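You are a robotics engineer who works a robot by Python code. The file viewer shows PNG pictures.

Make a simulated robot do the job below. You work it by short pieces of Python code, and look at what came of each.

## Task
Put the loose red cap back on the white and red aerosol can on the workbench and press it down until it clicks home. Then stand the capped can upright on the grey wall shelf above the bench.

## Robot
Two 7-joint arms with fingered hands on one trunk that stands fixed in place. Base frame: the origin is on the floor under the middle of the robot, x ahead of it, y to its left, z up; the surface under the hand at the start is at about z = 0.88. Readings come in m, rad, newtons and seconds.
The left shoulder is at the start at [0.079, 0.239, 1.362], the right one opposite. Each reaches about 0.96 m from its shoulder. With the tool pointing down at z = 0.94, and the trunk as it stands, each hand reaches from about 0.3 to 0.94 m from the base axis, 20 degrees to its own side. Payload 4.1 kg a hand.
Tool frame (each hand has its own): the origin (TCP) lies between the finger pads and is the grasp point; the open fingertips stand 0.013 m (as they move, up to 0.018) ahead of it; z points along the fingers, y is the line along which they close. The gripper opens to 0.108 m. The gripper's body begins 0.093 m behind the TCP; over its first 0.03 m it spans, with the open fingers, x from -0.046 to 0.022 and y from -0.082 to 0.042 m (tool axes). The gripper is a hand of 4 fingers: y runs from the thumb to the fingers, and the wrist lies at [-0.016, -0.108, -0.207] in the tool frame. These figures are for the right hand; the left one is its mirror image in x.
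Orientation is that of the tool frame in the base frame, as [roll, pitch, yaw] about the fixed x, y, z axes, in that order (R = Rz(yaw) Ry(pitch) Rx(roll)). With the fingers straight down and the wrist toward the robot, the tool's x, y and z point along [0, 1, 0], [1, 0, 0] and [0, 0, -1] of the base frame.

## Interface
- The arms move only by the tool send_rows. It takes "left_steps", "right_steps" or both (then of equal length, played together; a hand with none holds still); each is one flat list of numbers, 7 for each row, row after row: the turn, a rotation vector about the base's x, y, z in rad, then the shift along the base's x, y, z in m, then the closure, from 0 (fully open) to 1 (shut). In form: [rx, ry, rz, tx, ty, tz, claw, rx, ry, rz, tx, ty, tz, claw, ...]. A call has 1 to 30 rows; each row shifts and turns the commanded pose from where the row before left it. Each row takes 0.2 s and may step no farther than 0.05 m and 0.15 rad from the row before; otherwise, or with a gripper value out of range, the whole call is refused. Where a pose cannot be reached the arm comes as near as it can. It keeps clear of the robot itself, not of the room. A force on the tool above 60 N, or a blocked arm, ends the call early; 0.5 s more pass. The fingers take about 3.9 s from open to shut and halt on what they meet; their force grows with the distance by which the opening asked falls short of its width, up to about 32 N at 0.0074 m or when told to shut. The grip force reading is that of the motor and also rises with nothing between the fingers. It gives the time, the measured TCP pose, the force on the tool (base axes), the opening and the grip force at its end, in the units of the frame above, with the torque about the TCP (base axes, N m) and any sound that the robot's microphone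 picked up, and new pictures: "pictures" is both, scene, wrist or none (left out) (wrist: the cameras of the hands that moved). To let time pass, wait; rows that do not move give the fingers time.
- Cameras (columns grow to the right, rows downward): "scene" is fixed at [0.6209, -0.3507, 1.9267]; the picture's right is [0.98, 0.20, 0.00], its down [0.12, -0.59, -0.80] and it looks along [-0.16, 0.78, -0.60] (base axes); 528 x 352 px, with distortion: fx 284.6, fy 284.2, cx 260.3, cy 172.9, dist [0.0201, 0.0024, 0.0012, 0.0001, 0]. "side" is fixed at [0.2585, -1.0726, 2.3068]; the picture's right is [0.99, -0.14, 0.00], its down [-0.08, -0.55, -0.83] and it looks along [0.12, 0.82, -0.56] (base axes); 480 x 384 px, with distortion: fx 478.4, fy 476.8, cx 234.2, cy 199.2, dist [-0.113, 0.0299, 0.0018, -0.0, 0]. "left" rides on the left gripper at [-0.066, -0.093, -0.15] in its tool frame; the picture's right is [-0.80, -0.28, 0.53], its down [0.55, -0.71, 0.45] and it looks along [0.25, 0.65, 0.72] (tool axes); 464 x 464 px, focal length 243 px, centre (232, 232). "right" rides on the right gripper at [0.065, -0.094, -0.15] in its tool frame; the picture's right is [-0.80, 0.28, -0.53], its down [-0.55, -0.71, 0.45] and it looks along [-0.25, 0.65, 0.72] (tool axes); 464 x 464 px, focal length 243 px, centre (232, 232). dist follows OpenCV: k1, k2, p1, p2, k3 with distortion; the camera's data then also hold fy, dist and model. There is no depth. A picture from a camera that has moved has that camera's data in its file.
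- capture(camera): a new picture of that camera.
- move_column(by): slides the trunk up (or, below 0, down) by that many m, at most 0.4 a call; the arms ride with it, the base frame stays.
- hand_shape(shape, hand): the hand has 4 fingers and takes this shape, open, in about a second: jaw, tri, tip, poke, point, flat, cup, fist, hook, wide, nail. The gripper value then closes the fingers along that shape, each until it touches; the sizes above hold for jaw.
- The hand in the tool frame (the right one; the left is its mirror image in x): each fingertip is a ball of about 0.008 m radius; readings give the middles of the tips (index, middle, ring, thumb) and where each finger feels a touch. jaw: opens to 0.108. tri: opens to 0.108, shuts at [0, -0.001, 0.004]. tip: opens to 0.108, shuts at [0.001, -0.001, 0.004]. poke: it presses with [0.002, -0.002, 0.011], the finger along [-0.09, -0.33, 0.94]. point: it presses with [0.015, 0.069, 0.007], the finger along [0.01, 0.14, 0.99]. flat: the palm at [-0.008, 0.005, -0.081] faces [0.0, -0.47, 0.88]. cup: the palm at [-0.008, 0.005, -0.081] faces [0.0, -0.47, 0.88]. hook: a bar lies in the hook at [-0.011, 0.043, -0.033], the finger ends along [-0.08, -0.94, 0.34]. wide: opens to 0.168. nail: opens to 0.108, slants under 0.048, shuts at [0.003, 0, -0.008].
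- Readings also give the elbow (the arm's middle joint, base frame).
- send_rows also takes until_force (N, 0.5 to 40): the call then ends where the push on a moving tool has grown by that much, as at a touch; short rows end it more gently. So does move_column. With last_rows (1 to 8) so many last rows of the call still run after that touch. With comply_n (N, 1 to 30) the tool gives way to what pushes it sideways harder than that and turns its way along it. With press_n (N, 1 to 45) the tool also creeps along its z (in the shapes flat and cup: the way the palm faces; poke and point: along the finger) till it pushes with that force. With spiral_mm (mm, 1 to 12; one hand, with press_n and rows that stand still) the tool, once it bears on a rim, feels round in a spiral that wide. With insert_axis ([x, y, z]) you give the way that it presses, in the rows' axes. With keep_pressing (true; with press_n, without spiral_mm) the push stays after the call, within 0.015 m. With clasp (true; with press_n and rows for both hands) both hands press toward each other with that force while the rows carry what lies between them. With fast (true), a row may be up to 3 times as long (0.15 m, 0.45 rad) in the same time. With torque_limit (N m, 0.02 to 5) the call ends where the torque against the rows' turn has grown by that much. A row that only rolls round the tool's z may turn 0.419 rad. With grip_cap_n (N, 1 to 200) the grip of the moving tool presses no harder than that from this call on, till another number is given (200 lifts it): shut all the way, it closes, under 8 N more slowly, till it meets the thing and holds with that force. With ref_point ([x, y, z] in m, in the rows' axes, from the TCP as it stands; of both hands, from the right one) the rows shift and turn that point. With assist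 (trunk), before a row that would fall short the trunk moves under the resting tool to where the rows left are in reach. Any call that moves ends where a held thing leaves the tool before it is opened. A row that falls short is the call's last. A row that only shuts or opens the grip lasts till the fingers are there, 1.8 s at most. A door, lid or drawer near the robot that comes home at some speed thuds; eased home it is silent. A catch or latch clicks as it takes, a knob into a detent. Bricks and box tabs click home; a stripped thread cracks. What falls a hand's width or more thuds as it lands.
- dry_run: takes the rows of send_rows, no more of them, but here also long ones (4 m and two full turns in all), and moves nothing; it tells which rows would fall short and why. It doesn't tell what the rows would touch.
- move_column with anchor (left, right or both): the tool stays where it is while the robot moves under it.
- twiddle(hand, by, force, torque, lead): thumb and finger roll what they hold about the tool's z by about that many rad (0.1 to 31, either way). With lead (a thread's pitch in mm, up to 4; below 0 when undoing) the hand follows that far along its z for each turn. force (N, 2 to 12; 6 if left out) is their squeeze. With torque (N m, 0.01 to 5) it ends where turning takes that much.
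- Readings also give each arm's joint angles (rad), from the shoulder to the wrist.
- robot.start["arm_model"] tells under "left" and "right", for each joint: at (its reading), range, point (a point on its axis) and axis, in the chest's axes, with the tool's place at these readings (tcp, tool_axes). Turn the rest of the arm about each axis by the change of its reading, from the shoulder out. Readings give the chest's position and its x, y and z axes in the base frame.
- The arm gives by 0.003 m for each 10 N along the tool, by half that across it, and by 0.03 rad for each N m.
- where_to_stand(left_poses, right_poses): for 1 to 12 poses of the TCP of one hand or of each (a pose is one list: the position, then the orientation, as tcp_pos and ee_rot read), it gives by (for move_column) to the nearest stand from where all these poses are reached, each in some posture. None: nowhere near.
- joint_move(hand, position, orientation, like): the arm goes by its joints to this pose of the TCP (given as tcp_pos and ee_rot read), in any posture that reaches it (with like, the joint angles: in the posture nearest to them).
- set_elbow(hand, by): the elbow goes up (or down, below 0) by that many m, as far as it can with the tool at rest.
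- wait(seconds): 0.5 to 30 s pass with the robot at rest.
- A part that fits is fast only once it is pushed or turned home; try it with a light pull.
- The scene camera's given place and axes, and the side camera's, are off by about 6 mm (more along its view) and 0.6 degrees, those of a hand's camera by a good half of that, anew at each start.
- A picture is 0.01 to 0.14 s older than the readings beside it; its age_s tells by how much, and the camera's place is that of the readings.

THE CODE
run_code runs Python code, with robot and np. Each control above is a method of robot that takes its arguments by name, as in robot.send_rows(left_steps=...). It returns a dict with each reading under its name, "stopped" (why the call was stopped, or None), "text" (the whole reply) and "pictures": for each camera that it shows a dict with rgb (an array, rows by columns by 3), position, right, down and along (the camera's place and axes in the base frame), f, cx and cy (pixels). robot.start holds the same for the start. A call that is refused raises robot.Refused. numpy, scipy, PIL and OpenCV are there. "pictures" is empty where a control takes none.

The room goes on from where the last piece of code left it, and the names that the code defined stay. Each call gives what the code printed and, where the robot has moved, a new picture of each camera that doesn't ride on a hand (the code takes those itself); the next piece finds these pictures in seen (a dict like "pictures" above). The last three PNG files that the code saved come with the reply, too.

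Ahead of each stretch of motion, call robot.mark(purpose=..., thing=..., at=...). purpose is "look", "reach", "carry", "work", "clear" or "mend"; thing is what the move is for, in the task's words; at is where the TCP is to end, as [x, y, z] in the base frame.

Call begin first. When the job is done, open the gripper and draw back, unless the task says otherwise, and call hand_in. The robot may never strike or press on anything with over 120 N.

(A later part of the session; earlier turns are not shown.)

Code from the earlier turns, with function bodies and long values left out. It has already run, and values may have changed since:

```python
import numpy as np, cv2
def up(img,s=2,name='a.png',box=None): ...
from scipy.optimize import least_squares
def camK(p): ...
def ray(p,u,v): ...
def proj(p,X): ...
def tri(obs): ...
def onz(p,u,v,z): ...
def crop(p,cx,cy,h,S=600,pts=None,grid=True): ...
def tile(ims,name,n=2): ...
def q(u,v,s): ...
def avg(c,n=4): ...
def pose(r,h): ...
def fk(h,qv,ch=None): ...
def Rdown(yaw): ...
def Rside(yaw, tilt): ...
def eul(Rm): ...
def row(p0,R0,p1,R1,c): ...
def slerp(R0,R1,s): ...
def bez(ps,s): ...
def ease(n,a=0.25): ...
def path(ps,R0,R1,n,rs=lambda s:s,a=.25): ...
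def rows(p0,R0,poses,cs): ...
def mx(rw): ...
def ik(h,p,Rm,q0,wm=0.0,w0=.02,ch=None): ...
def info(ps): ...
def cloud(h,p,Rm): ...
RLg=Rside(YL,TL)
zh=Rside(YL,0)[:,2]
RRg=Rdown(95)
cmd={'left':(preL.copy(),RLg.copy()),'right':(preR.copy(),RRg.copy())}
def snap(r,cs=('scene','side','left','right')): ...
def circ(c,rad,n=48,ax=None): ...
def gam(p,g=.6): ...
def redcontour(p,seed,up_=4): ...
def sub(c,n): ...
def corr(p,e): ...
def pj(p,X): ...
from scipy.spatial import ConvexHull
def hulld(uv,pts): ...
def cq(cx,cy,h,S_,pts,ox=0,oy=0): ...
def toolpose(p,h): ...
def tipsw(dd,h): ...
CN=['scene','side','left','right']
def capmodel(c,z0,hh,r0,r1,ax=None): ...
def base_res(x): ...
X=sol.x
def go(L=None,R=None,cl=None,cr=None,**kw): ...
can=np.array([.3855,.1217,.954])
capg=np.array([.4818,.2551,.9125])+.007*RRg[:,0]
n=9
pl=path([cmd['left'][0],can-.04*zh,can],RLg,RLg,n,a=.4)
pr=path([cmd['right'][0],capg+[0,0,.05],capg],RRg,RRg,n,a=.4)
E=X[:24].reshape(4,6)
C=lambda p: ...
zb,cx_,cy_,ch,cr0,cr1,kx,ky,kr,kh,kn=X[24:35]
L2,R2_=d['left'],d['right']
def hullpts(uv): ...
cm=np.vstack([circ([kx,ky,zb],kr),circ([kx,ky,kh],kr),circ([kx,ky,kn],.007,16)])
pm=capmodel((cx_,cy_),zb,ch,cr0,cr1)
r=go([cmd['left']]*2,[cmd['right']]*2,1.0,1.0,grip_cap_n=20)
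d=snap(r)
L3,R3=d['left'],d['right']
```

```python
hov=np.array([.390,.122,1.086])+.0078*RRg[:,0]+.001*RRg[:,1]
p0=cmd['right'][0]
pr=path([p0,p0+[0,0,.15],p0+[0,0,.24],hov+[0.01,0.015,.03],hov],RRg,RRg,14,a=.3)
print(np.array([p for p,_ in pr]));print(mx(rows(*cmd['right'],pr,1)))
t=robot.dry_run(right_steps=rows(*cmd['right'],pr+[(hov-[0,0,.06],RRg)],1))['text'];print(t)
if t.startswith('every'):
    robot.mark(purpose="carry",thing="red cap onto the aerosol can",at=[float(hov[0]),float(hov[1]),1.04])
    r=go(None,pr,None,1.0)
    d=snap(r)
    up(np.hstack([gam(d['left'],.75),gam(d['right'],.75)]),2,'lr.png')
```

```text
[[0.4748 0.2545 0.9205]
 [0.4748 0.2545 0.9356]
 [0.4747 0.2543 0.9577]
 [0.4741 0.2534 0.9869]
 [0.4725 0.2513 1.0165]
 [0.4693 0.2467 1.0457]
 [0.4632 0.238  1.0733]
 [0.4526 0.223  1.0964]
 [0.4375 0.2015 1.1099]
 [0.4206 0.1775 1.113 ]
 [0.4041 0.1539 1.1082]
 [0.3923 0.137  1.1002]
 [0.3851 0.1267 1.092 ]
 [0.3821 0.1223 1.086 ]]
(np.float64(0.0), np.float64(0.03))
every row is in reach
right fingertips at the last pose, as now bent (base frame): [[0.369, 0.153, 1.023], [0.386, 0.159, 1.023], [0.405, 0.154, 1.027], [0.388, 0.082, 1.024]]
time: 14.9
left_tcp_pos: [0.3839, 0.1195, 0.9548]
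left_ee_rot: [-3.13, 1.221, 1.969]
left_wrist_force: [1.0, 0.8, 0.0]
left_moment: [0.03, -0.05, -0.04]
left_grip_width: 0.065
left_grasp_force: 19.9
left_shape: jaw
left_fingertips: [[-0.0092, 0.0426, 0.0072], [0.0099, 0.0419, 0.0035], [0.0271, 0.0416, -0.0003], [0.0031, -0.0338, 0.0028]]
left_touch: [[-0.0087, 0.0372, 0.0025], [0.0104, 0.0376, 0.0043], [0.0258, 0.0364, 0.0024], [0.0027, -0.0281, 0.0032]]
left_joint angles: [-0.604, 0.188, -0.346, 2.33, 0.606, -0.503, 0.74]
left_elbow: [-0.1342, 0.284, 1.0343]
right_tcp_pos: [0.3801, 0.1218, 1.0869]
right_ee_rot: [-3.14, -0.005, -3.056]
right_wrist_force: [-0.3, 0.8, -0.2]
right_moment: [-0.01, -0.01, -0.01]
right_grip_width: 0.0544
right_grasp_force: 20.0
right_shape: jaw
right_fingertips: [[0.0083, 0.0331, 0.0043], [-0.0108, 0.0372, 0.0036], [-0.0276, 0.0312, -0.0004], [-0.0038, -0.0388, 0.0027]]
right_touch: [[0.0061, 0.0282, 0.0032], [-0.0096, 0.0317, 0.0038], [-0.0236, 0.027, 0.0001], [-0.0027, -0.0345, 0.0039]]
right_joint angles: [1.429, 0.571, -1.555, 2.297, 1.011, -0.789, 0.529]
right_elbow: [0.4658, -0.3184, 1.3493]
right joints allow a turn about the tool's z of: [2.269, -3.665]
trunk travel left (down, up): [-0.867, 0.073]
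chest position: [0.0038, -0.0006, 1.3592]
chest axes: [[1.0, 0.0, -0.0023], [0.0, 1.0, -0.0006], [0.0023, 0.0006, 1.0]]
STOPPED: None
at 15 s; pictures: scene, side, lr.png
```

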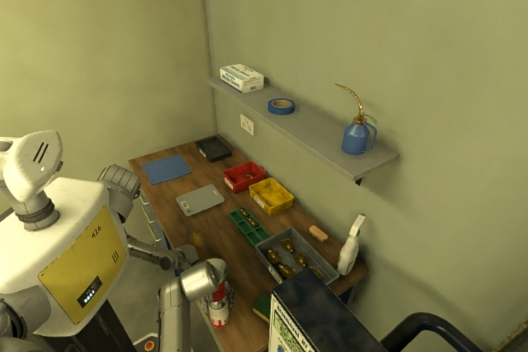

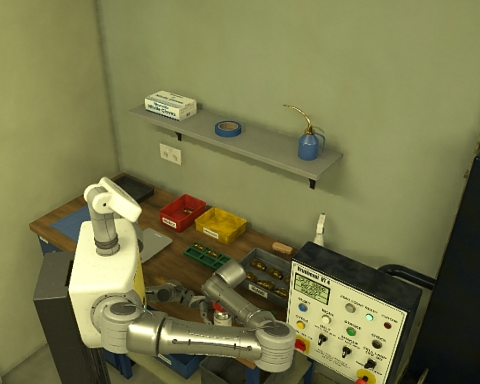

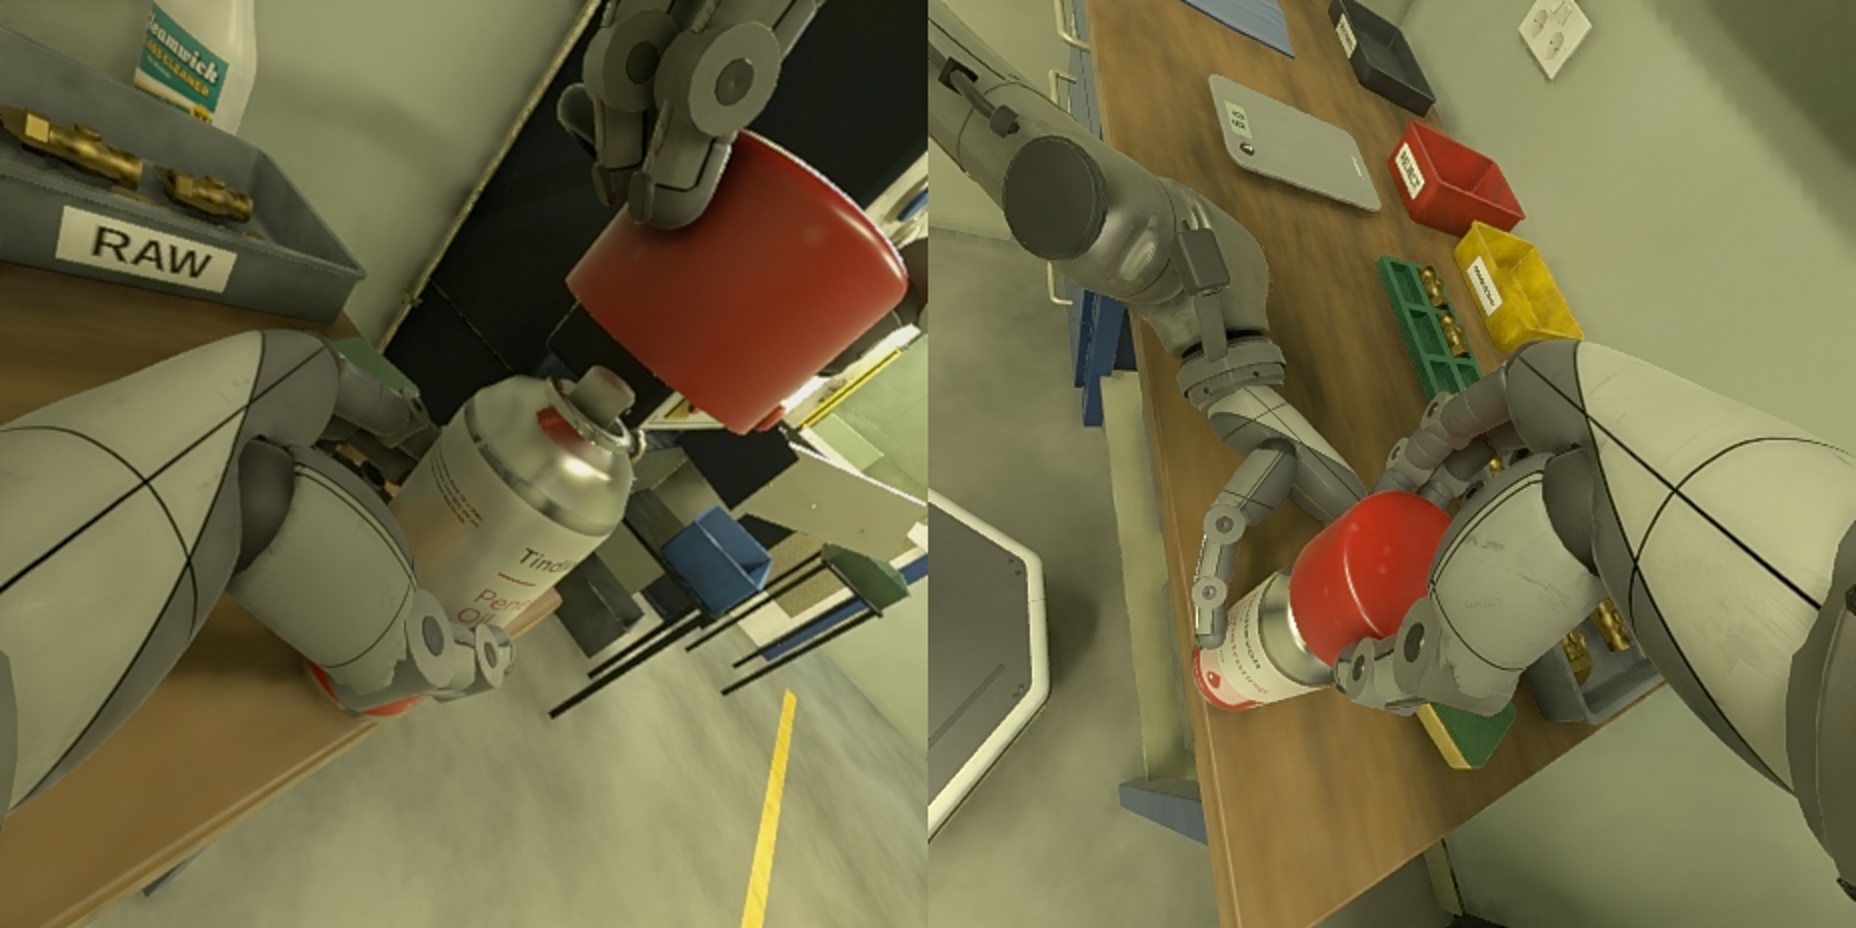

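```python
L4,R4=d['left'],d['right']
tile([crop(gam(L4),368,140,96,960),crop(gam(L4),240,275,96,960),crop(gam(R4),180,312,48,960),crop(gam(R4),222,284,48,960)],'a.png')
```

```text
at 15 s; pictures: a.png
```

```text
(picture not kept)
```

```python
capL=cq(368,140,96,960,[(205,291),(160,347),(110,408),(60,470),(85,533),(130,578),(180,626),(240,681),(330,756),(400,806),(465,855),(530,847),(600,788),(680,721),(780,637),(870,559),(910,490),(520,109),(620,162),(720,231),(800,305)])
canL=cq(240,275,96,960,[(1390,127),(1362,166),(1300,252),(1248,325),(1215,371),(1750,458),(1700,503),(1625,569),(1560,627),(1512,670)],960)
ringL=cq(240,275,96,960,[(1402,160),(1423,222),(1462,281),(1520,342),(1580,390),(1640,424),(1700,443),(1740,445)],960)
canR=cq(180,312,48,960,[(405,1188),(340,1240),(260,1304),(190,1360),(680,1757),(600,1776),(500,1801),(400,1826),(340,1842)],0,960)
ringR=cq(180,312,48,960,[(385,1226),(350,1293),(332,1370),(330,1450),(343,1530),(375,1610),(425,1678),(490,1728),(560,1752),(620,1759)],0,960)
baseR=cq(180,312,48,960,[(8,1680),(32,1760),(85,1828),(150,1868),(220,1878)],0,960)
capR=cq(222,284,48,960,[(1830,1188),(1760,1125),(1680,1079),(1560,1053),(1460,1066),(1380,1104),(1300,1167),(1200,1245),(1120,1312),(1060,1397),(1031,1490),(1028,1580),(1048,1690),(1085,1780),(1135,1858),(1200,1912)],960,960)
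nozL=cq(240,275,96,960,[(1786,60)],960)[0]
def axv(a,b):v=np.array([a,b,1.]);return v/np.linalg.norm(v)
def res4(x,capL=capL,capR=capR):
    kc=x[0:3];ka=axv(*x[3:5]);kr_=x[5];cc=x[6:9];ca=axv(*x[9:11]);h_,r0,r1=x[11:14];kl=x[14]
    el,er=x[15:21],x[21:27]
    pl_,pr_=corr(C(L4),el),corr(C(R4),er)
    M=capmodel(cc[:2],cc[2],h_,r0,r1,ca);K=np.vstack([circ(kc+.02*ka,kr_,120,ka),circ(kc-.15*ka,kr_,120,ka)]);G=circ(kc,kr_,120,ka)
    sg=np.array([.0015]*3+[.004]*3)
    return np.concatenate([hulld(pj(pl_,M),capL)/.6,hulld(pj(pr_,M),capR)/.5,hulld(pj(pl_,K),canL)/.5,hulld(pj(pr_,K),canR)/.4,hulld(pj(pl_,G),ringL)/.5,hulld(pj(pr_,G),ringR)/.5,hulld(pj(pr_,circ(kc-kl*ka,kr_,120,ka)),baseR)/.7,el/sg,er/sg,x[3:5]/.02,x[9:11]/.03])
s4=least_squares(res4,np.r_[.389,.121,1.005,0,0,.0326,.388,.121,1.053,0,0,.047,.032,.032,.125,np.zeros(12)],x_scale=.003,loss='soft_l1');Y=s4.x
print('can ring',Y[:3],'tilt',Y[3:5],'r',Y[5],'len',Y[14]);print('cap rim',Y[6:9],'tilt',Y[9:11],Y[11:14]);print(Y[15:]);print(s4.fun.round(1));print('offset',Y[:3]-Y[6:9])
print(toolpose(R4,'right')[0],toolpose(L4,'left')[0],cmd['right'][0])
```

```text
can ring [0.3878 0.1233 1.0056] tilt [0.0231 0.0176] r 0.03193714634101712 len 0.11850258112778726
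cap rim [0.3858 0.1223 1.0533] tilt [ 0.0124 -0.0017] [0.0447 0.0323 0.032 ]
[-0.0003 -0.0008  0.0021 -0.0013 -0.0025 -0.0003 -0.0013 -0.001  -0.0006 -0.0001  0.0001 -0.0015]
[-0.3 -0.2  0.3  0.5  0.8  0.2  0.1  0.2 -0.  -1.1  0.2  0.3  0.4  0.6  0.7  0.3 -3.9 -0.   0.4  0.9 -0.2 -0.4 -0.3 -0.2 -0.1 -0.2  0.6  0.3  0.  -0.3 -0.2
 -0.2 -0.8 -0.9 -0.5  0.5 -0.2  0.7  0.4 -0.  -0.6 -0.9  0.   0.1 -0.2 -0.2 -0.2  1.8  1.1  0.3 -0.3  0.8  0.2 -0.3 -0.8 -0.8 -2.4 -0.5  0.6  1.   1.   0.2
 -1.5 -2.4  0.3 -0.  -0.6 -0.7 -0.3  0.4  0.9  0.9  0.1 -0.1 -0.8 -0.3  0.3  1.   1.  -0.2 -0.5  1.4 -0.3 -0.6 -0.1 -0.9 -0.7 -0.4 -0.   0.  -0.4  1.2  0.9
  0.4 -0.1]
offset [ 0.0021  0.001  -0.0477]
[0.3811 0.1227 1.0869] [0.3842 0.1186 0.9548] [0.3821 0.1223 1.086 ]
at 15 s; pictures: none, as the robot has not moved
```

```python
p0=cmd['right'][0].copy();p1=p0+[.0016,.001,0]
pr=[(p1+[0,0,-z],RRg) for z in(.008,.016,.024,.032)]
r=go(None,pr,None,1.0,until_force=4)
d=snap(r);L5,R5=d['left'],d['right']
tile([crop(gam(L5),300,210,96,960),crop(gam(R5),190,305,60,960)],'a.png')
```

```text
time: 16.7
left_tcp_pos: [0.384, 0.1194, 0.9548]
left_ee_rot: [-3.13, 1.221, 1.969]
left_wrist_force: [0.0, -0.7, -0.5]
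left_moment: [0.07, 0.01, -0.03]
left_grip_width: 0.0658
left_grasp_force: 20.2
left_shape: jaw
left_fingertips: [[-0.0092, 0.0426, 0.0072], [0.0099, 0.0419, 0.0035], [0.0271, 0.0416, -0.0003], [0.0026, -0.0341, 0.0023]]
left_touch: [[-0.0086, 0.0374, 0.0027], [0.0095, 0.0372, 0.0039], [0.0253, 0.0358, 0.0023], [0.003, -0.0272, 0.0018]]
left_joint angles: [-0.604, 0.19, -0.346, 2.33, 0.606, -0.503, 0.74]
left_elbow: [-0.1342, 0.284, 1.0343]
right_tcp_pos: [0.3808, 0.1209, 1.0554]
right_ee_rot: [-3.14, -0.005, -3.056]
right_wrist_force: [-0.3, 1.2, 0.7]
right_moment: [-0.04, 0.0, -0.03]
right_grip_width: 0.0545
right_grasp_force: 20.3
right_shape: jaw
right_fingertips: [[0.0083, 0.0331, 0.0043], [-0.0096, 0.0363, 0.0039], [-0.0266, 0.0309, -0.0002], [-0.0038, -0.0388, 0.0027]]
right_touch: [[0.0072, 0.0291, 0.0045], [-0.01, 0.0319, 0.0043], [-0.0244, 0.0269, 0.0], [-0.0025, -0.0342, 0.0031]]
right_joint angles: [1.365, 0.55, -1.592, 2.262, 0.942, -0.78, 0.51]
right_elbow: [0.4626, -0.3181, 1.322]
right joints allow a turn about the tool's z of: [2.269, -3.665]
trunk travel left (down, up): [-0.867, 0.073]
chest position: [0.0039, -0.0008, 1.3592]
chest axes: [[1.0, 0.0, -0.0023], [0.0, 1.0, -0.0005], [0.0023, 0.0005, 1.0]]
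STOPPED: None
at 17 s; pictures: scene, side, a.png
```

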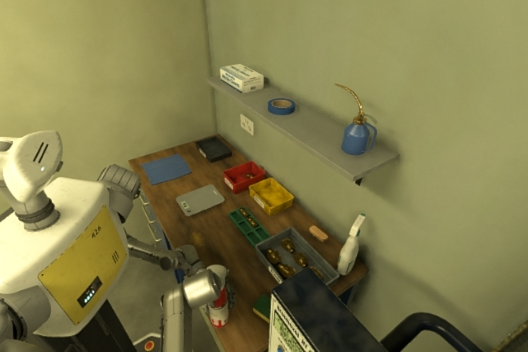

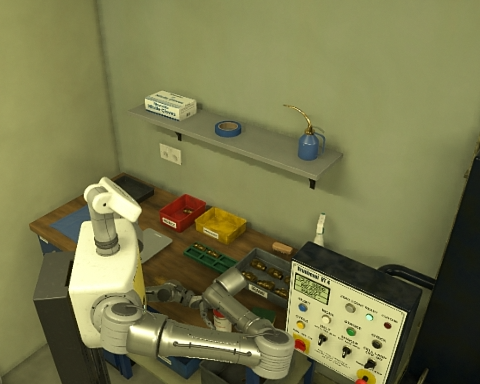

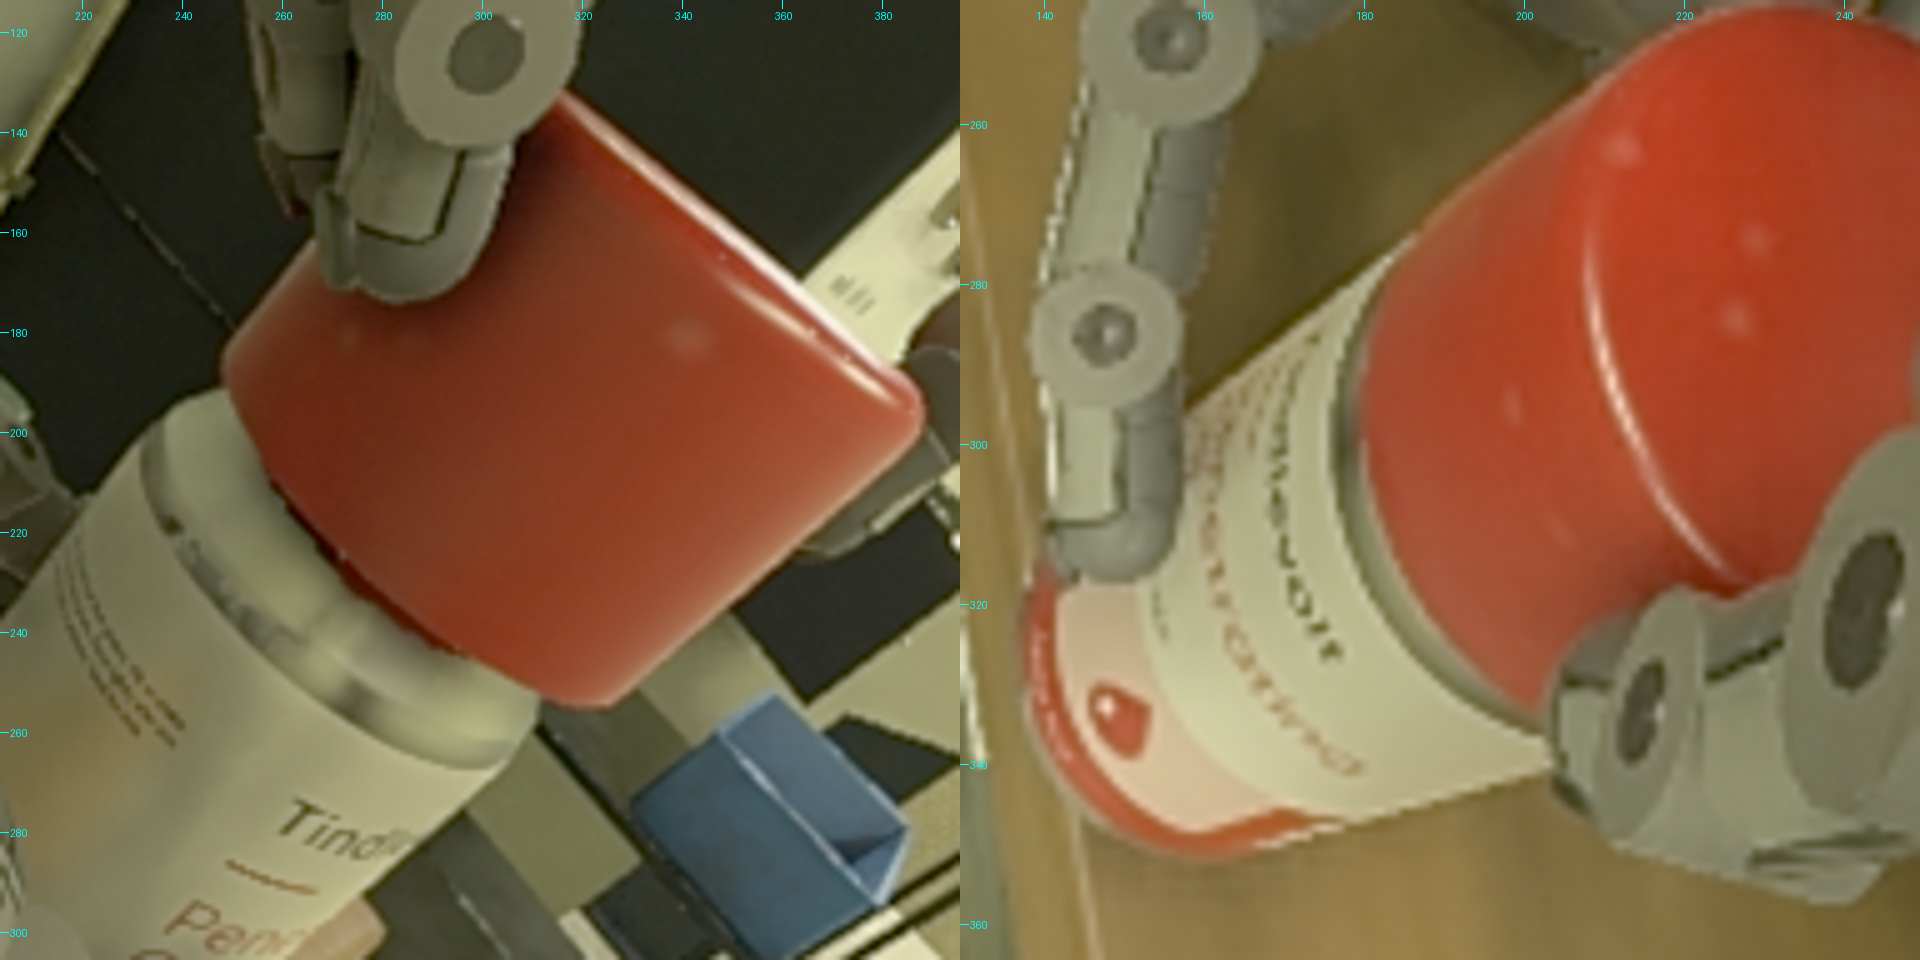

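```python
capL5=cq(300,210,96,960,[(310,244),(270,295),(232,343),(235,410),(275,482),(345,558),(420,625),(500,677),(570,705),(635,688),(700,635),(790,561),(880,484),(580,102),(680,177),(790,265)])
capR5=capR
canR5=cq(190,305,60,960,[(1385,262),(1320,311),(1250,363),(1195,405),(1540,772),(1470,791),(1400,810),(1340,827)],960)
ringR5=cq(190,305,60,960,[(1362,305),(1338,370),(1332,450),(1343,530),(1372,600),(1420,668),(1480,718),(1535,740)],960)
def res5(x):
    kc=x[0:3];ka=axv(*x[3:5]);kr_=x[5];cc=x[6:9];ca=axv(*x[9:11]);h_,r0,r1=x[11:14]
    el,er=x[15:21],x[21:27]
    pl_,pr_=corr(C(L5),el),corr(C(R5),er)
    M=capmodel(cc[:2],cc[2],h_,r0,r1,ca);K=np.vstack([circ(kc+.02*ka,kr_,120,ka),circ(kc-.15*ka,kr_,120,ka)]);G=circ(kc,kr_,120,ka)
    sg=np.array([.0015]*3+[.004]*3)
    return np.concatenate([hulld(pj(pl_,M),capL5)/.6,hulld(pj(pr_,M),capR5)/.5,hulld(pj(pl_,K),canL)/.5,hulld(pj(pr_,K),canR5)/.4,hulld(pj(pl_,G),ringL)/.5,hulld(pj(pr_,G),ringR5)/1.,el/sg,er/sg,x[3:5]/.02,x[9:11]/.03,[x[14]-.12]])
s5=least_squares(res5,Y,x_scale=.003,loss='soft_l1');Z=s5.x
print('can ring',Z[:3],'tilt',Z[3:5],'r',Z[5]);print('cap rim',Z[6:9],'tilt',Z[9:11],Z[11:14]);print(s5.fun.round(1));print('offset',Z[:3]-Z[6:9])
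print(toolpose(R5,'right')[0],toolpose(L5,'left')[0],cmd['right'][0])
```

```text
can ring [0.3877 0.1236 1.0057] tilt [0.0233 0.0213] r 0.03186496538680419
cap rim [0.3864 0.1218 1.0216] tilt [0.0166 0.0014] [0.0455 0.0321 0.0322]
[ 0.   0.2  0.5 -0.5  0.8  0.3  0.6  0.  -0.6 -0.   0.4  0.7  0.3 -1.4  0.6  1.5 -0.4 -0.4 -0.4 -0.4 -0.5  0.3  0.3  0.4  0.2 -0.  -0.2 -1.  -1.1 -0.7  0.4
 -0.1  0.3  0.2 -0.1 -0.5 -0.7  0.1  0.1 -0.3 -0.4 -0.5  0.2  0.5  0.9  1.   0.7  0.4  0.1  0.  -2.7 -0.7  0.5  1.   1.2  0.5 -1.1 -2.   0.  -0.1 -0.4 -0.2
 -0.2  0.   0.4  0.3 -0.2 -0.5  1.7 -0.5 -0.8 -0.1 -1.  -0.7 -0.5 -0.1  0.2 -0.6  1.2  1.1  0.6  0.   0. ]
offset [ 0.0013  0.0018 -0.016 ]
[0.3818 0.1221 1.0564] [0.3842 0.1185 0.9549] [0.3837 0.1233 1.054 ]
at 17 s; pictures: none, as the robot has not moved
```

```python
robot.mark(purpose="work",thing="press the red cap home on the aerosol can",at=[.385,.125,1.036])
p0=cmd['right'][0].copy();p1=p0+[.0013,.0018,0]
pr=[(p1+[0,0,-z],RRg) for z in(.003,.006,.009,.012,.015,.018,.021,.024)]
r=go(None,pr,None,1.0,until_force=8)
d=snap(r);L6,R6=d['left'],d['right']
tile([crop(gam(L6),290,220,96,960),crop(gam(R6),190,305,60,960)],'a.png')
```

```text
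time: 18.6
left_tcp_pos: [0.3841, 0.1192, 0.9549]
left_ee_rot: [-3.13, 1.221, 1.969]
left_wrist_force: [1.2, -0.2, -0.8]
left_moment: [0.05, -0.01, -0.01]
left_grip_width: 0.0651
left_grasp_force: 20.4
left_shape: jaw
left_fingertips: [[-0.0092, 0.0426, 0.0072], [0.0099, 0.0419, 0.0035], [0.0271, 0.0416, -0.0003], [0.0026, -0.0337, 0.003]]
left_touch: [[-0.0093, 0.037, 0.0024], [0.01, 0.0376, 0.0042], [0.026, 0.0362, 0.0021], [0.0022, -0.0279, 0.0025]]
left_joint angles: [-0.604, 0.188, -0.346, 2.33, 0.606, -0.504, 0.74]
left_elbow: [-0.1328, 0.2868, 1.0334]
right_tcp_pos: [0.3842, 0.1229, 1.0454]
right_ee_rot: [-3.14, -0.005, -3.056]
right_wrist_force: [-0.8, 0.4, 2.7]
right_moment: [0.05, -0.01, 0.01]
right_grip_width: 0.0544
right_grasp_force: 20.4
right_shape: jaw
right_fingertips: [[0.0083, 0.0331, 0.0043], [-0.0096, 0.0363, 0.0039], [-0.0269, 0.03, 0.0009], [-0.0038, -0.0388, 0.0027]]
right_touch: [[0.0066, 0.0279, 0.0049], [-0.0101, 0.0308, 0.0037], [-0.0237, 0.0254, -0.0004], [-0.0029, -0.0342, 0.0028]]
right_joint angles: [1.346, 0.539, -1.602, 2.239, 0.929, -0.773, 0.497]
right_elbow: [0.4628, -0.3176, 1.3155]
right joints allow a turn about the tool's z of: [2.269, -3.665]
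trunk travel left (down, up): [-0.867, 0.073]
chest position: [0.0035, -0.0009, 1.3591]
chest axes: [[1.0, 0.0, -0.002], [0.0, 1.0, -0.0004], [0.002, 0.0004, 1.0]]
stopped in row 7 (right hand): the force on the tool changed by as much as was asked; the commanded pose now lies on the row's line, as far along as the tool got
STOPPED: stopped in row 7 (right hand): the force on the tool changed by as much as was asked; the commanded pose now lies on the row's line, as far along as the tool got
at 19 s; pictures: scene, side, a.png
```

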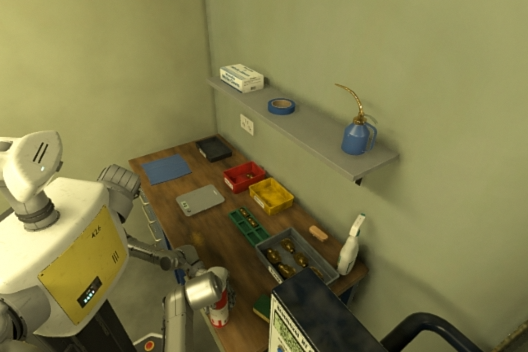

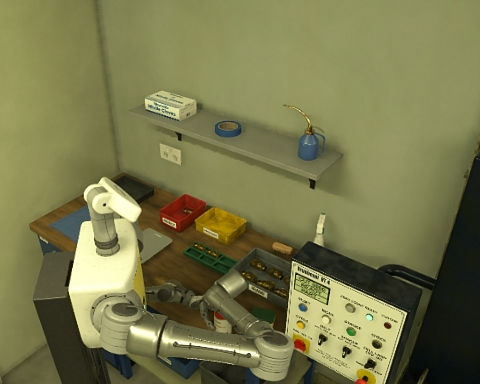

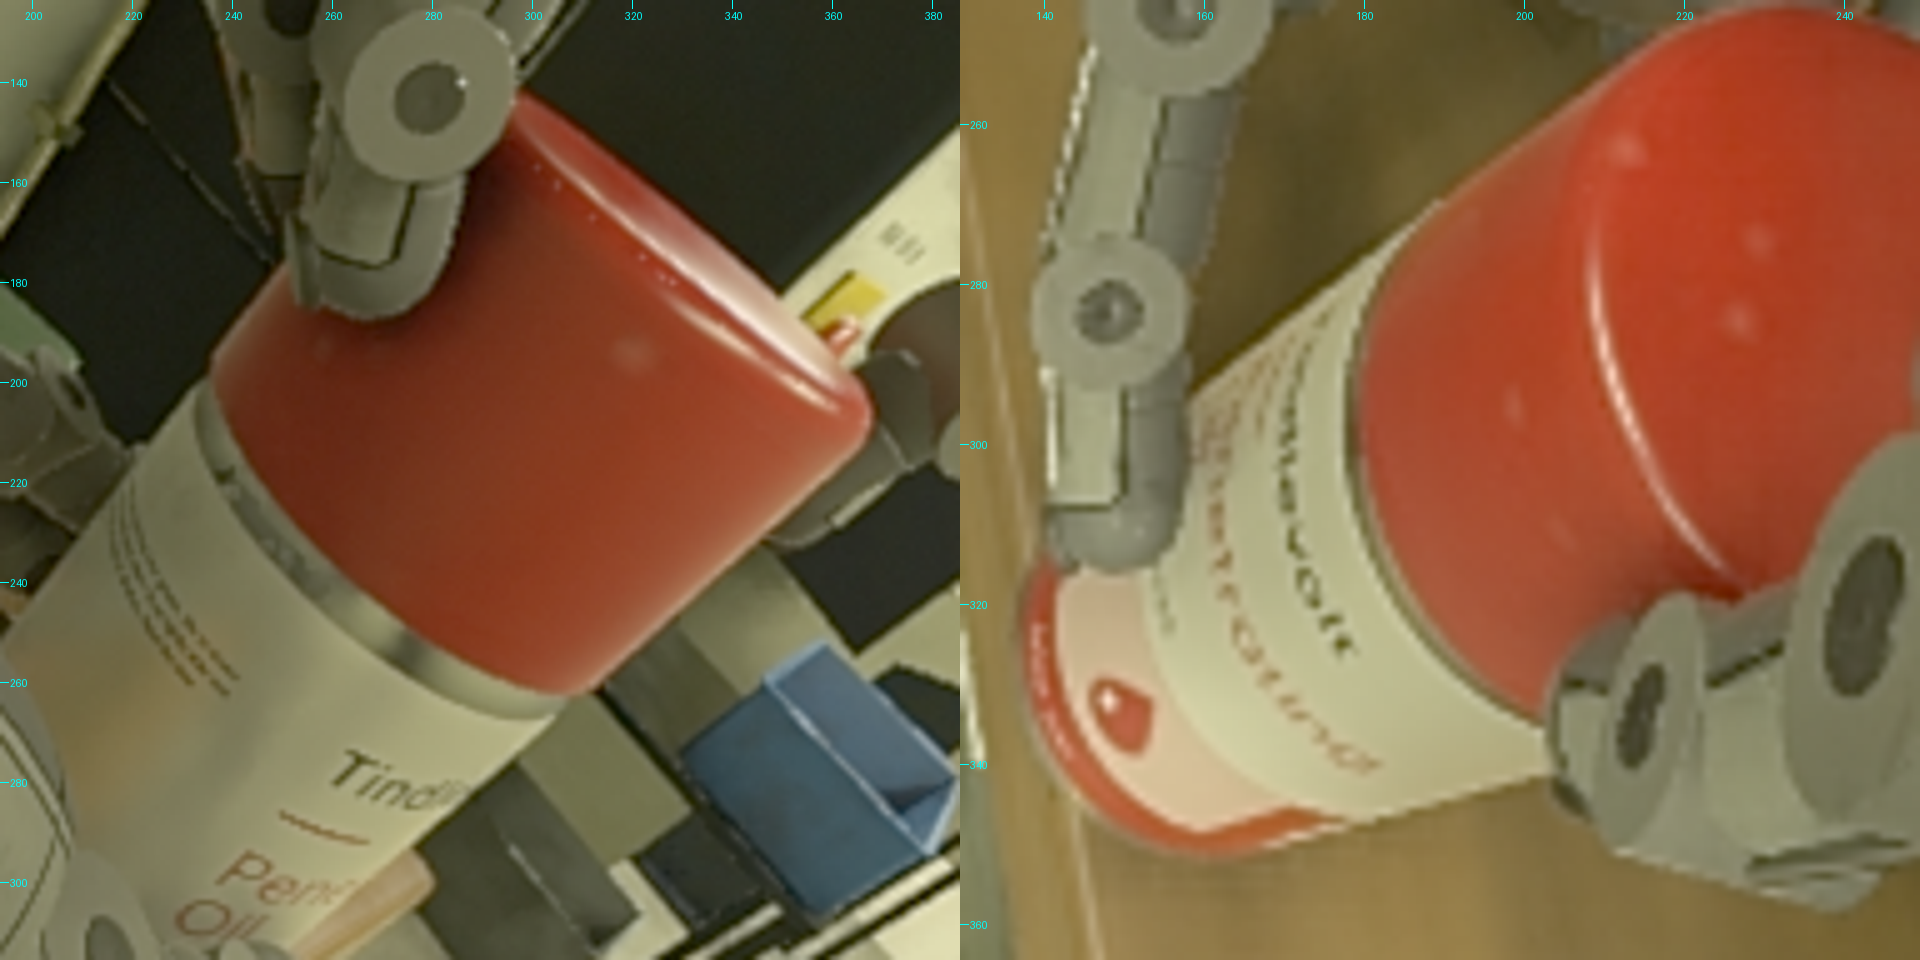

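```python
cmd['right']=(np.array([p1[0],p1[1],1.0435]),RRg)
r=go(None,[cmd['right']]*6,None,1.0,press_n=25,grip_cap_n=32)
d=snap(r);L7,R7=d['left'],d['right']
tile([crop(gam(L7),290,220,96,960),crop(gam(R7),190,305,60,960)],'a.png')
```

```text
time: 20.3
left_tcp_pos: [0.3835, 0.1193, 0.9546]
left_ee_rot: [3.135, 1.221, 1.951]
left_wrist_force: [2.2, 2.1, 0.2]
left_mean force: [2.07, 1.39, 0.11]
left_moment: [0.06, -0.07, 0.02]
left_grip_width: 0.0656
left_grasp_force: 20.0
left_shape: jaw
left_fingertips: [[-0.0092, 0.0426, 0.0072], [0.0092, 0.0423, 0.0042], [0.0271, 0.0416, -0.0003], [0.0026, -0.0337, 0.003]]
left_touch: [[-0.0093, 0.0369, 0.0021], [0.0083, 0.0369, 0.0039], [0.0252, 0.0367, 0.0014], [0.0034, -0.0278, 0.0037]]
left_joint angles: [-0.6, 0.19, -0.344, 2.325, 0.607, -0.501, 0.74]
left_elbow: [-0.1351, 0.2802, 1.0343]
right_tcp_pos: [0.3847, 0.1239, 1.0423]
right_ee_rot: [3.137, 0.004, -3.054]
right_wrist_force: [-5.2, -3.4, 27.6]
right_mean force: [-3.88, -2.54, 20.17]
right_moment: [-0.16, -0.07, -0.02]
right_grip_width: 0.0513
right_grasp_force: 32.0
right_shape: jaw
right_fingertips: [[0.0093, 0.0319, 0.0039], [-0.0106, 0.0353, 0.0043], [-0.028, 0.0296, 0.0004], [-0.0038, -0.0388, 0.0027]]
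right_touch: [[0.0068, 0.0279, 0.0047], [-0.0093, 0.0312, 0.0043], [-0.0245, 0.0266, -0.0002], [-0.0027, -0.0345, 0.0035]]
right_joint angles: [1.333, 0.536, -1.606, 2.234, 0.909, -0.771, 0.494]
right_elbow: [0.4616, -0.3152, 1.3056]
right joints allow a turn about the tool's z of: [2.269, -3.665]
trunk travel left (down, up): [-0.867, 0.073]
chest position: [-0.0003, -0.0, 1.3596]
chest axes: [[1.0, 0.0, -0.0001], [0.0, 1.0, 0.0002], [0.0001, -0.0002, 1.0]]
heard: snap
STOPPED: None
at 20 s; pictures: scene, side, a.png
```

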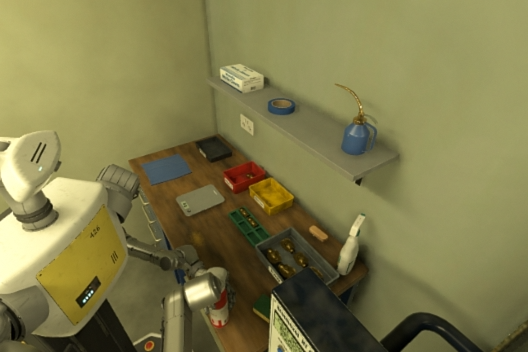

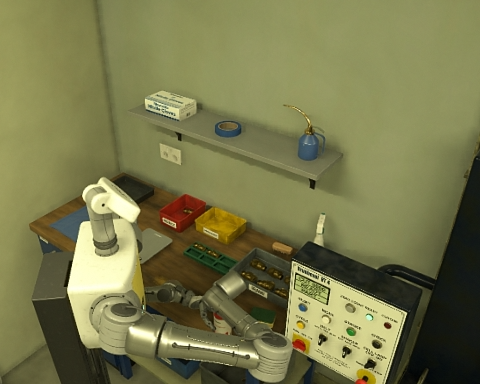

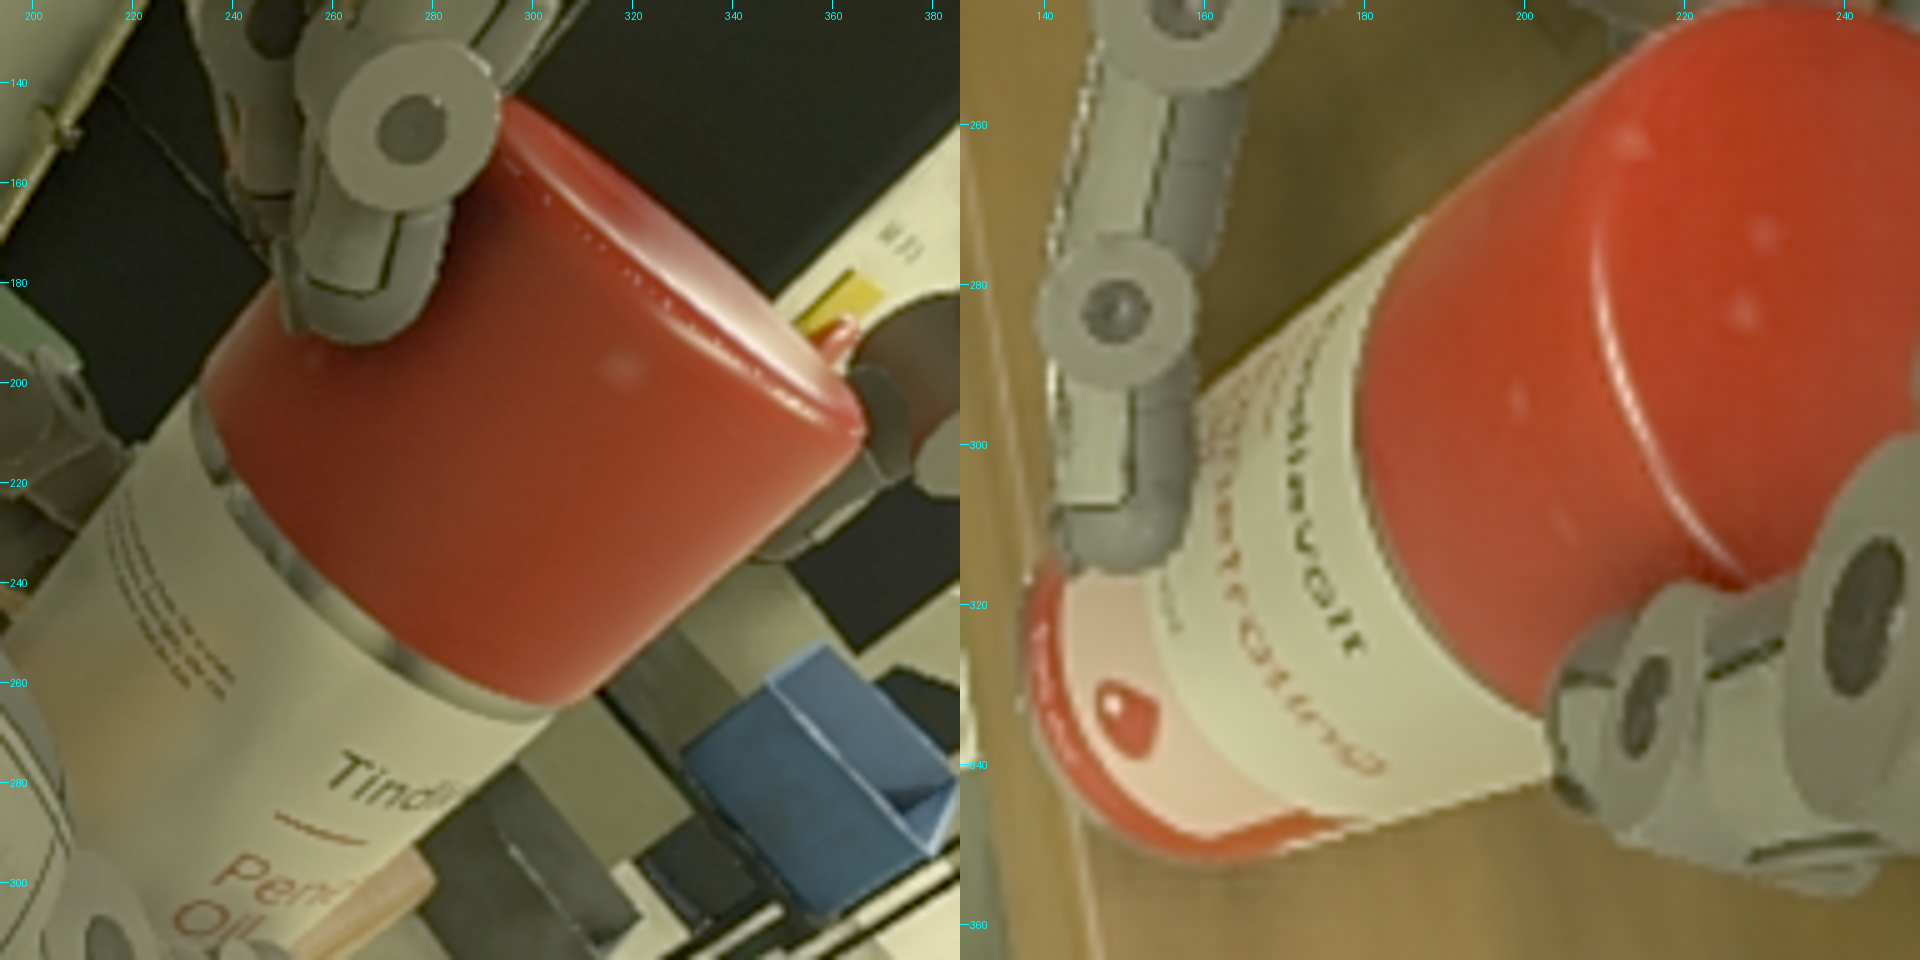

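```python
r=robot.wait(seconds=.5)
def brief(r):
    print({k:v for k,v in r.items() if any(s in k for s in('tcp','force','moment','heard','stopped','width','elbow','ee_rot'))})
brief(r)
```

```text
{'stopped': None, 'left_tcp_pos': [0.3836, 0.1193, 0.9546], 'left_ee_rot': [3.135, 1.221, 1.951], 'left_wrist_force': [1.6, 1.6, 0.0], 'left_mean force': [1.85, 2.03, 0.31], 'left_moment': [0.06, -0.11, 0.0], 'left_grip_width': 0.0655, 'left_grasp_force': 19.7, 'left_elbow': [-0.1351, 0.2802, 1.0343], 'right_tcp_pos': [0.3846, 0.1239, 1.0424], 'right_ee_rot': [3.137, 0.004, -3.054], 'right_wrist_force': [-4.4, -3.2, 24.3], 'right_mean force': [-4.9, -3.1, 25.87], 'right_moment': [-0.2, -0.05, 0.01], 'right_grip_width': 0.0513, 'right_grasp_force': 32.1, 'right_elbow': [0.4616, -0.3152, 1.3056]}
at 21 s; pictures: scene, side
```

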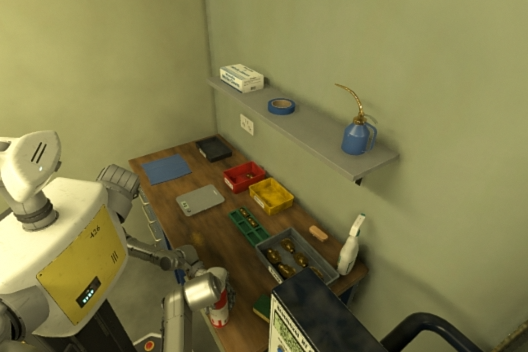

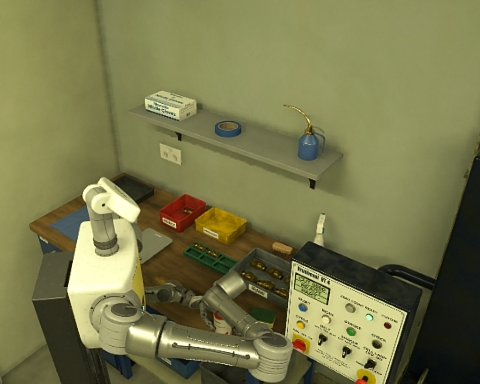

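```python
robot.mark(purpose="work",thing="check the red cap with a light pull",at=[.385,.124,1.046])
rw=[]
for z in(.004,.004,.002,.0015,0,0):rw+=[0,0,0,0,0,z,1]
r=robot.send_rows(right_steps=rw);brief(r);print([l for l in r['text'].split('\n') if 'heard' in l])
d=snap(r);L8,R8=d['left'],d['right']
tile([crop(gam(L8),290,220,96,960),crop(gam(R8),190,305,60,960)],'a.png')
```

```text
{'stopped': None, 'left_tcp_pos': [0.3841, 0.1194, 0.9549], 'left_ee_rot': [-3.128, 1.223, 1.971], 'left_wrist_force': [1.2, 0.8, 1.1], 'left_mean force': [1.99, 0.54, 0.31], 'left_moment': [0.02, 0.01, -0.01], 'left_grip_width': 0.0651, 'left_grasp_force': 20.7, 'left_elbow': [-0.1329, 0.2876, 1.033], 'right_tcp_pos': [0.3835, 0.1224, 1.0434], 'right_ee_rot': [-3.14, -0.004, -3.055], 'right_wrist_force': [-0.9, -1.8, 0.0], 'right_mean force': [-1.17, -0.52, 0.44], 'right_moment': [-0.1, 0.05, -0.02], 'right_grip_width': 0.0501, 'right_grasp_force': 31.4, 'right_elbow': [0.4645, -0.3163, 1.3075]}
[]
at 23 s; pictures: scene, side, a.png
```

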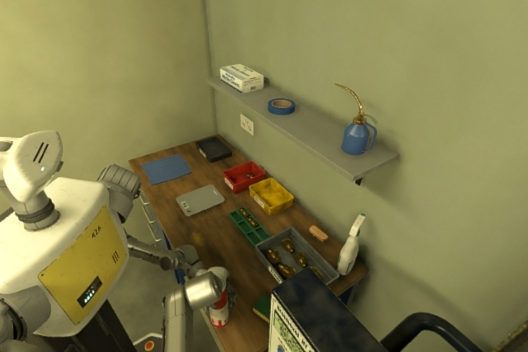

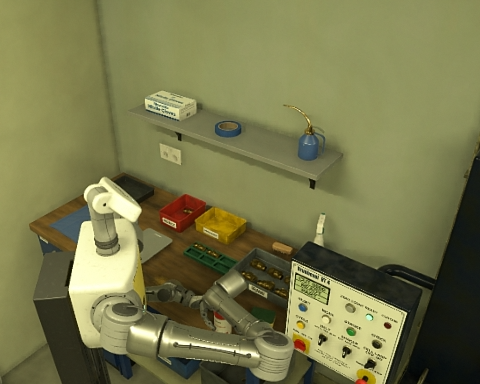

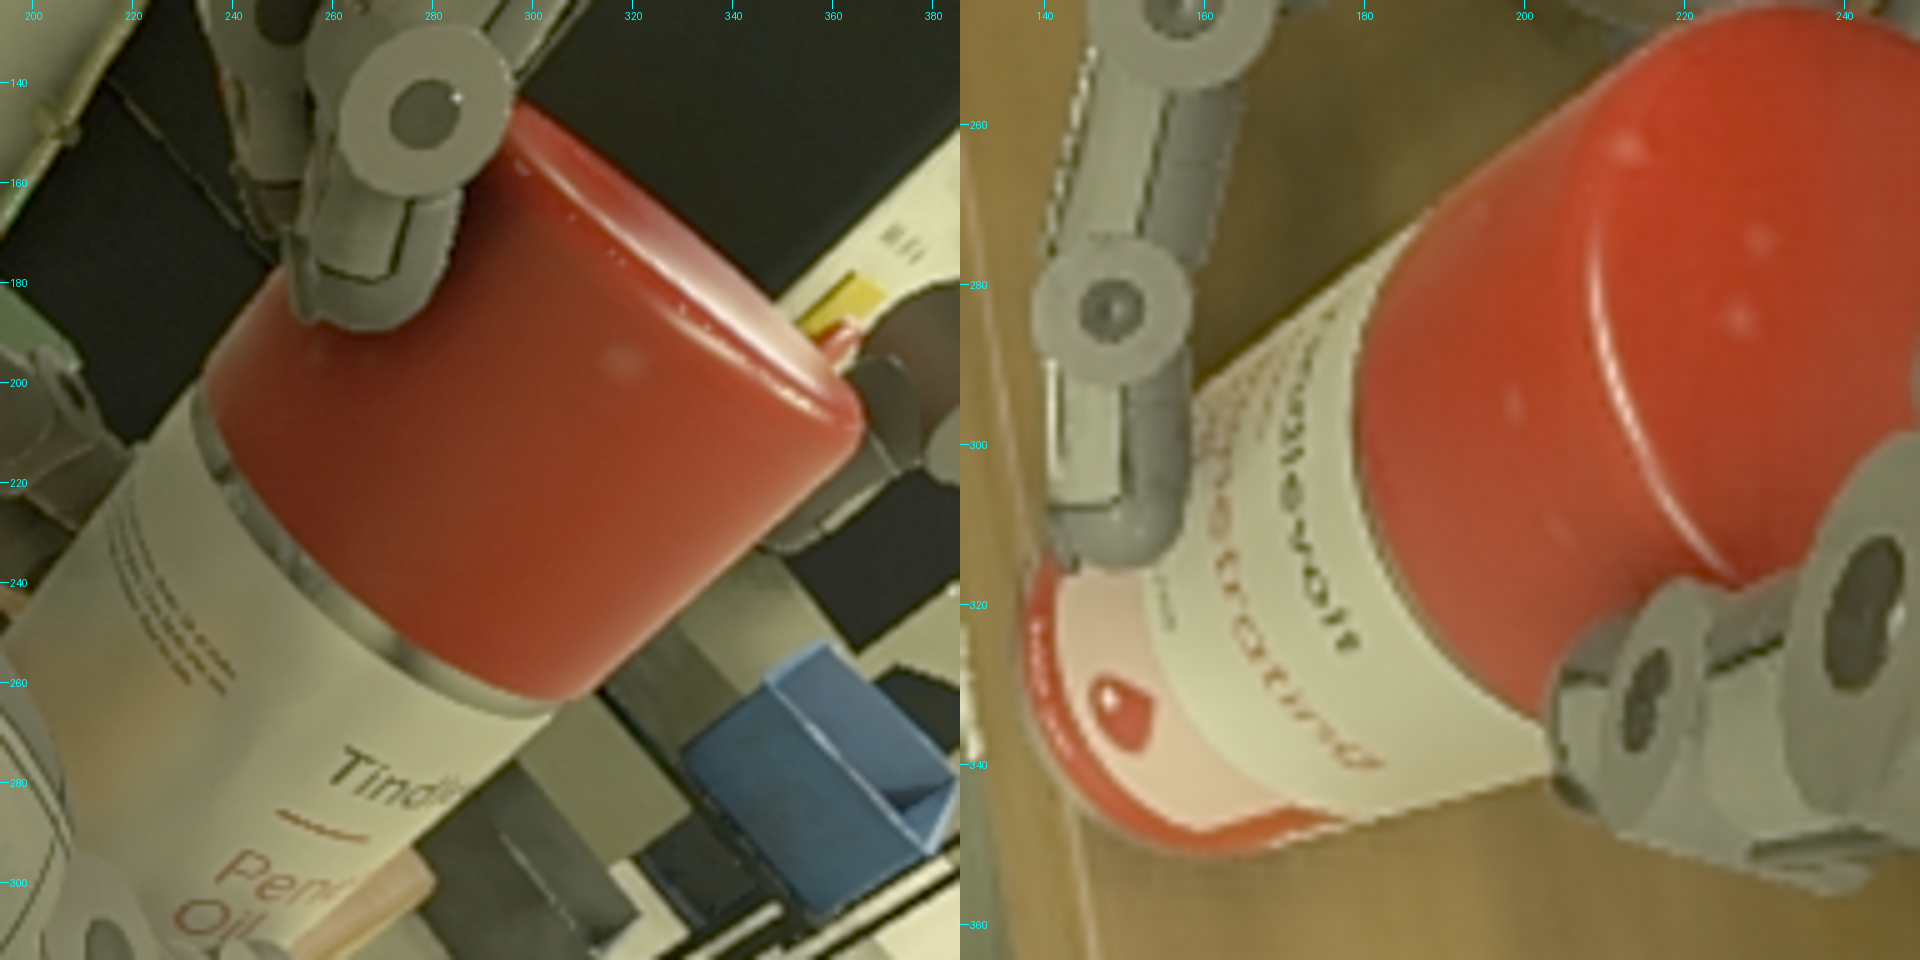

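```python
rw=[]
for z in(.0013,.0012,0,0,0):rw+=[0,0,0,0,0,z,1]
r=robot.send_rows(right_steps=rw);brief(r);print([l for l in r['text'].split('\n') if 'heard' in l])
d=snap(r);L9,R9=d['left'],d['right']
tile([crop(gam(p),265,235,48,640) for p in(L6,L8,L9)],'a.png',3)
```

```text
{'stopped': None, 'left_tcp_pos': [0.3838, 0.1194, 0.9563], 'left_ee_rot': [-3.128, 1.223, 1.971], 'left_wrist_force': [1.2, 1.4, 1.3], 'left_mean force': [1.03, 0.67, 1.04], 'left_moment': [-0.01, 0.03, 0.06], 'left_grip_width': 0.0672, 'left_grasp_force': 20.6, 'left_elbow': [-0.1319, 0.2844, 1.0328], 'right_tcp_pos': [0.3833, 0.1253, 1.0455], 'right_ee_rot': [-3.14, -0.004, -3.055], 'right_wrist_force': [-0.4, -1.8, -5.3], 'right_mean force': [-1.17, -0.76, -3.95], 'right_moment': [-0.1, 0.06, -0.04], 'right_grip_width': 0.0501, 'right_grasp_force': 31.7, 'right_elbow': [0.462, -0.3188, 1.3146]}
[]
at 24 s; pictures: scene, side, a.png
```

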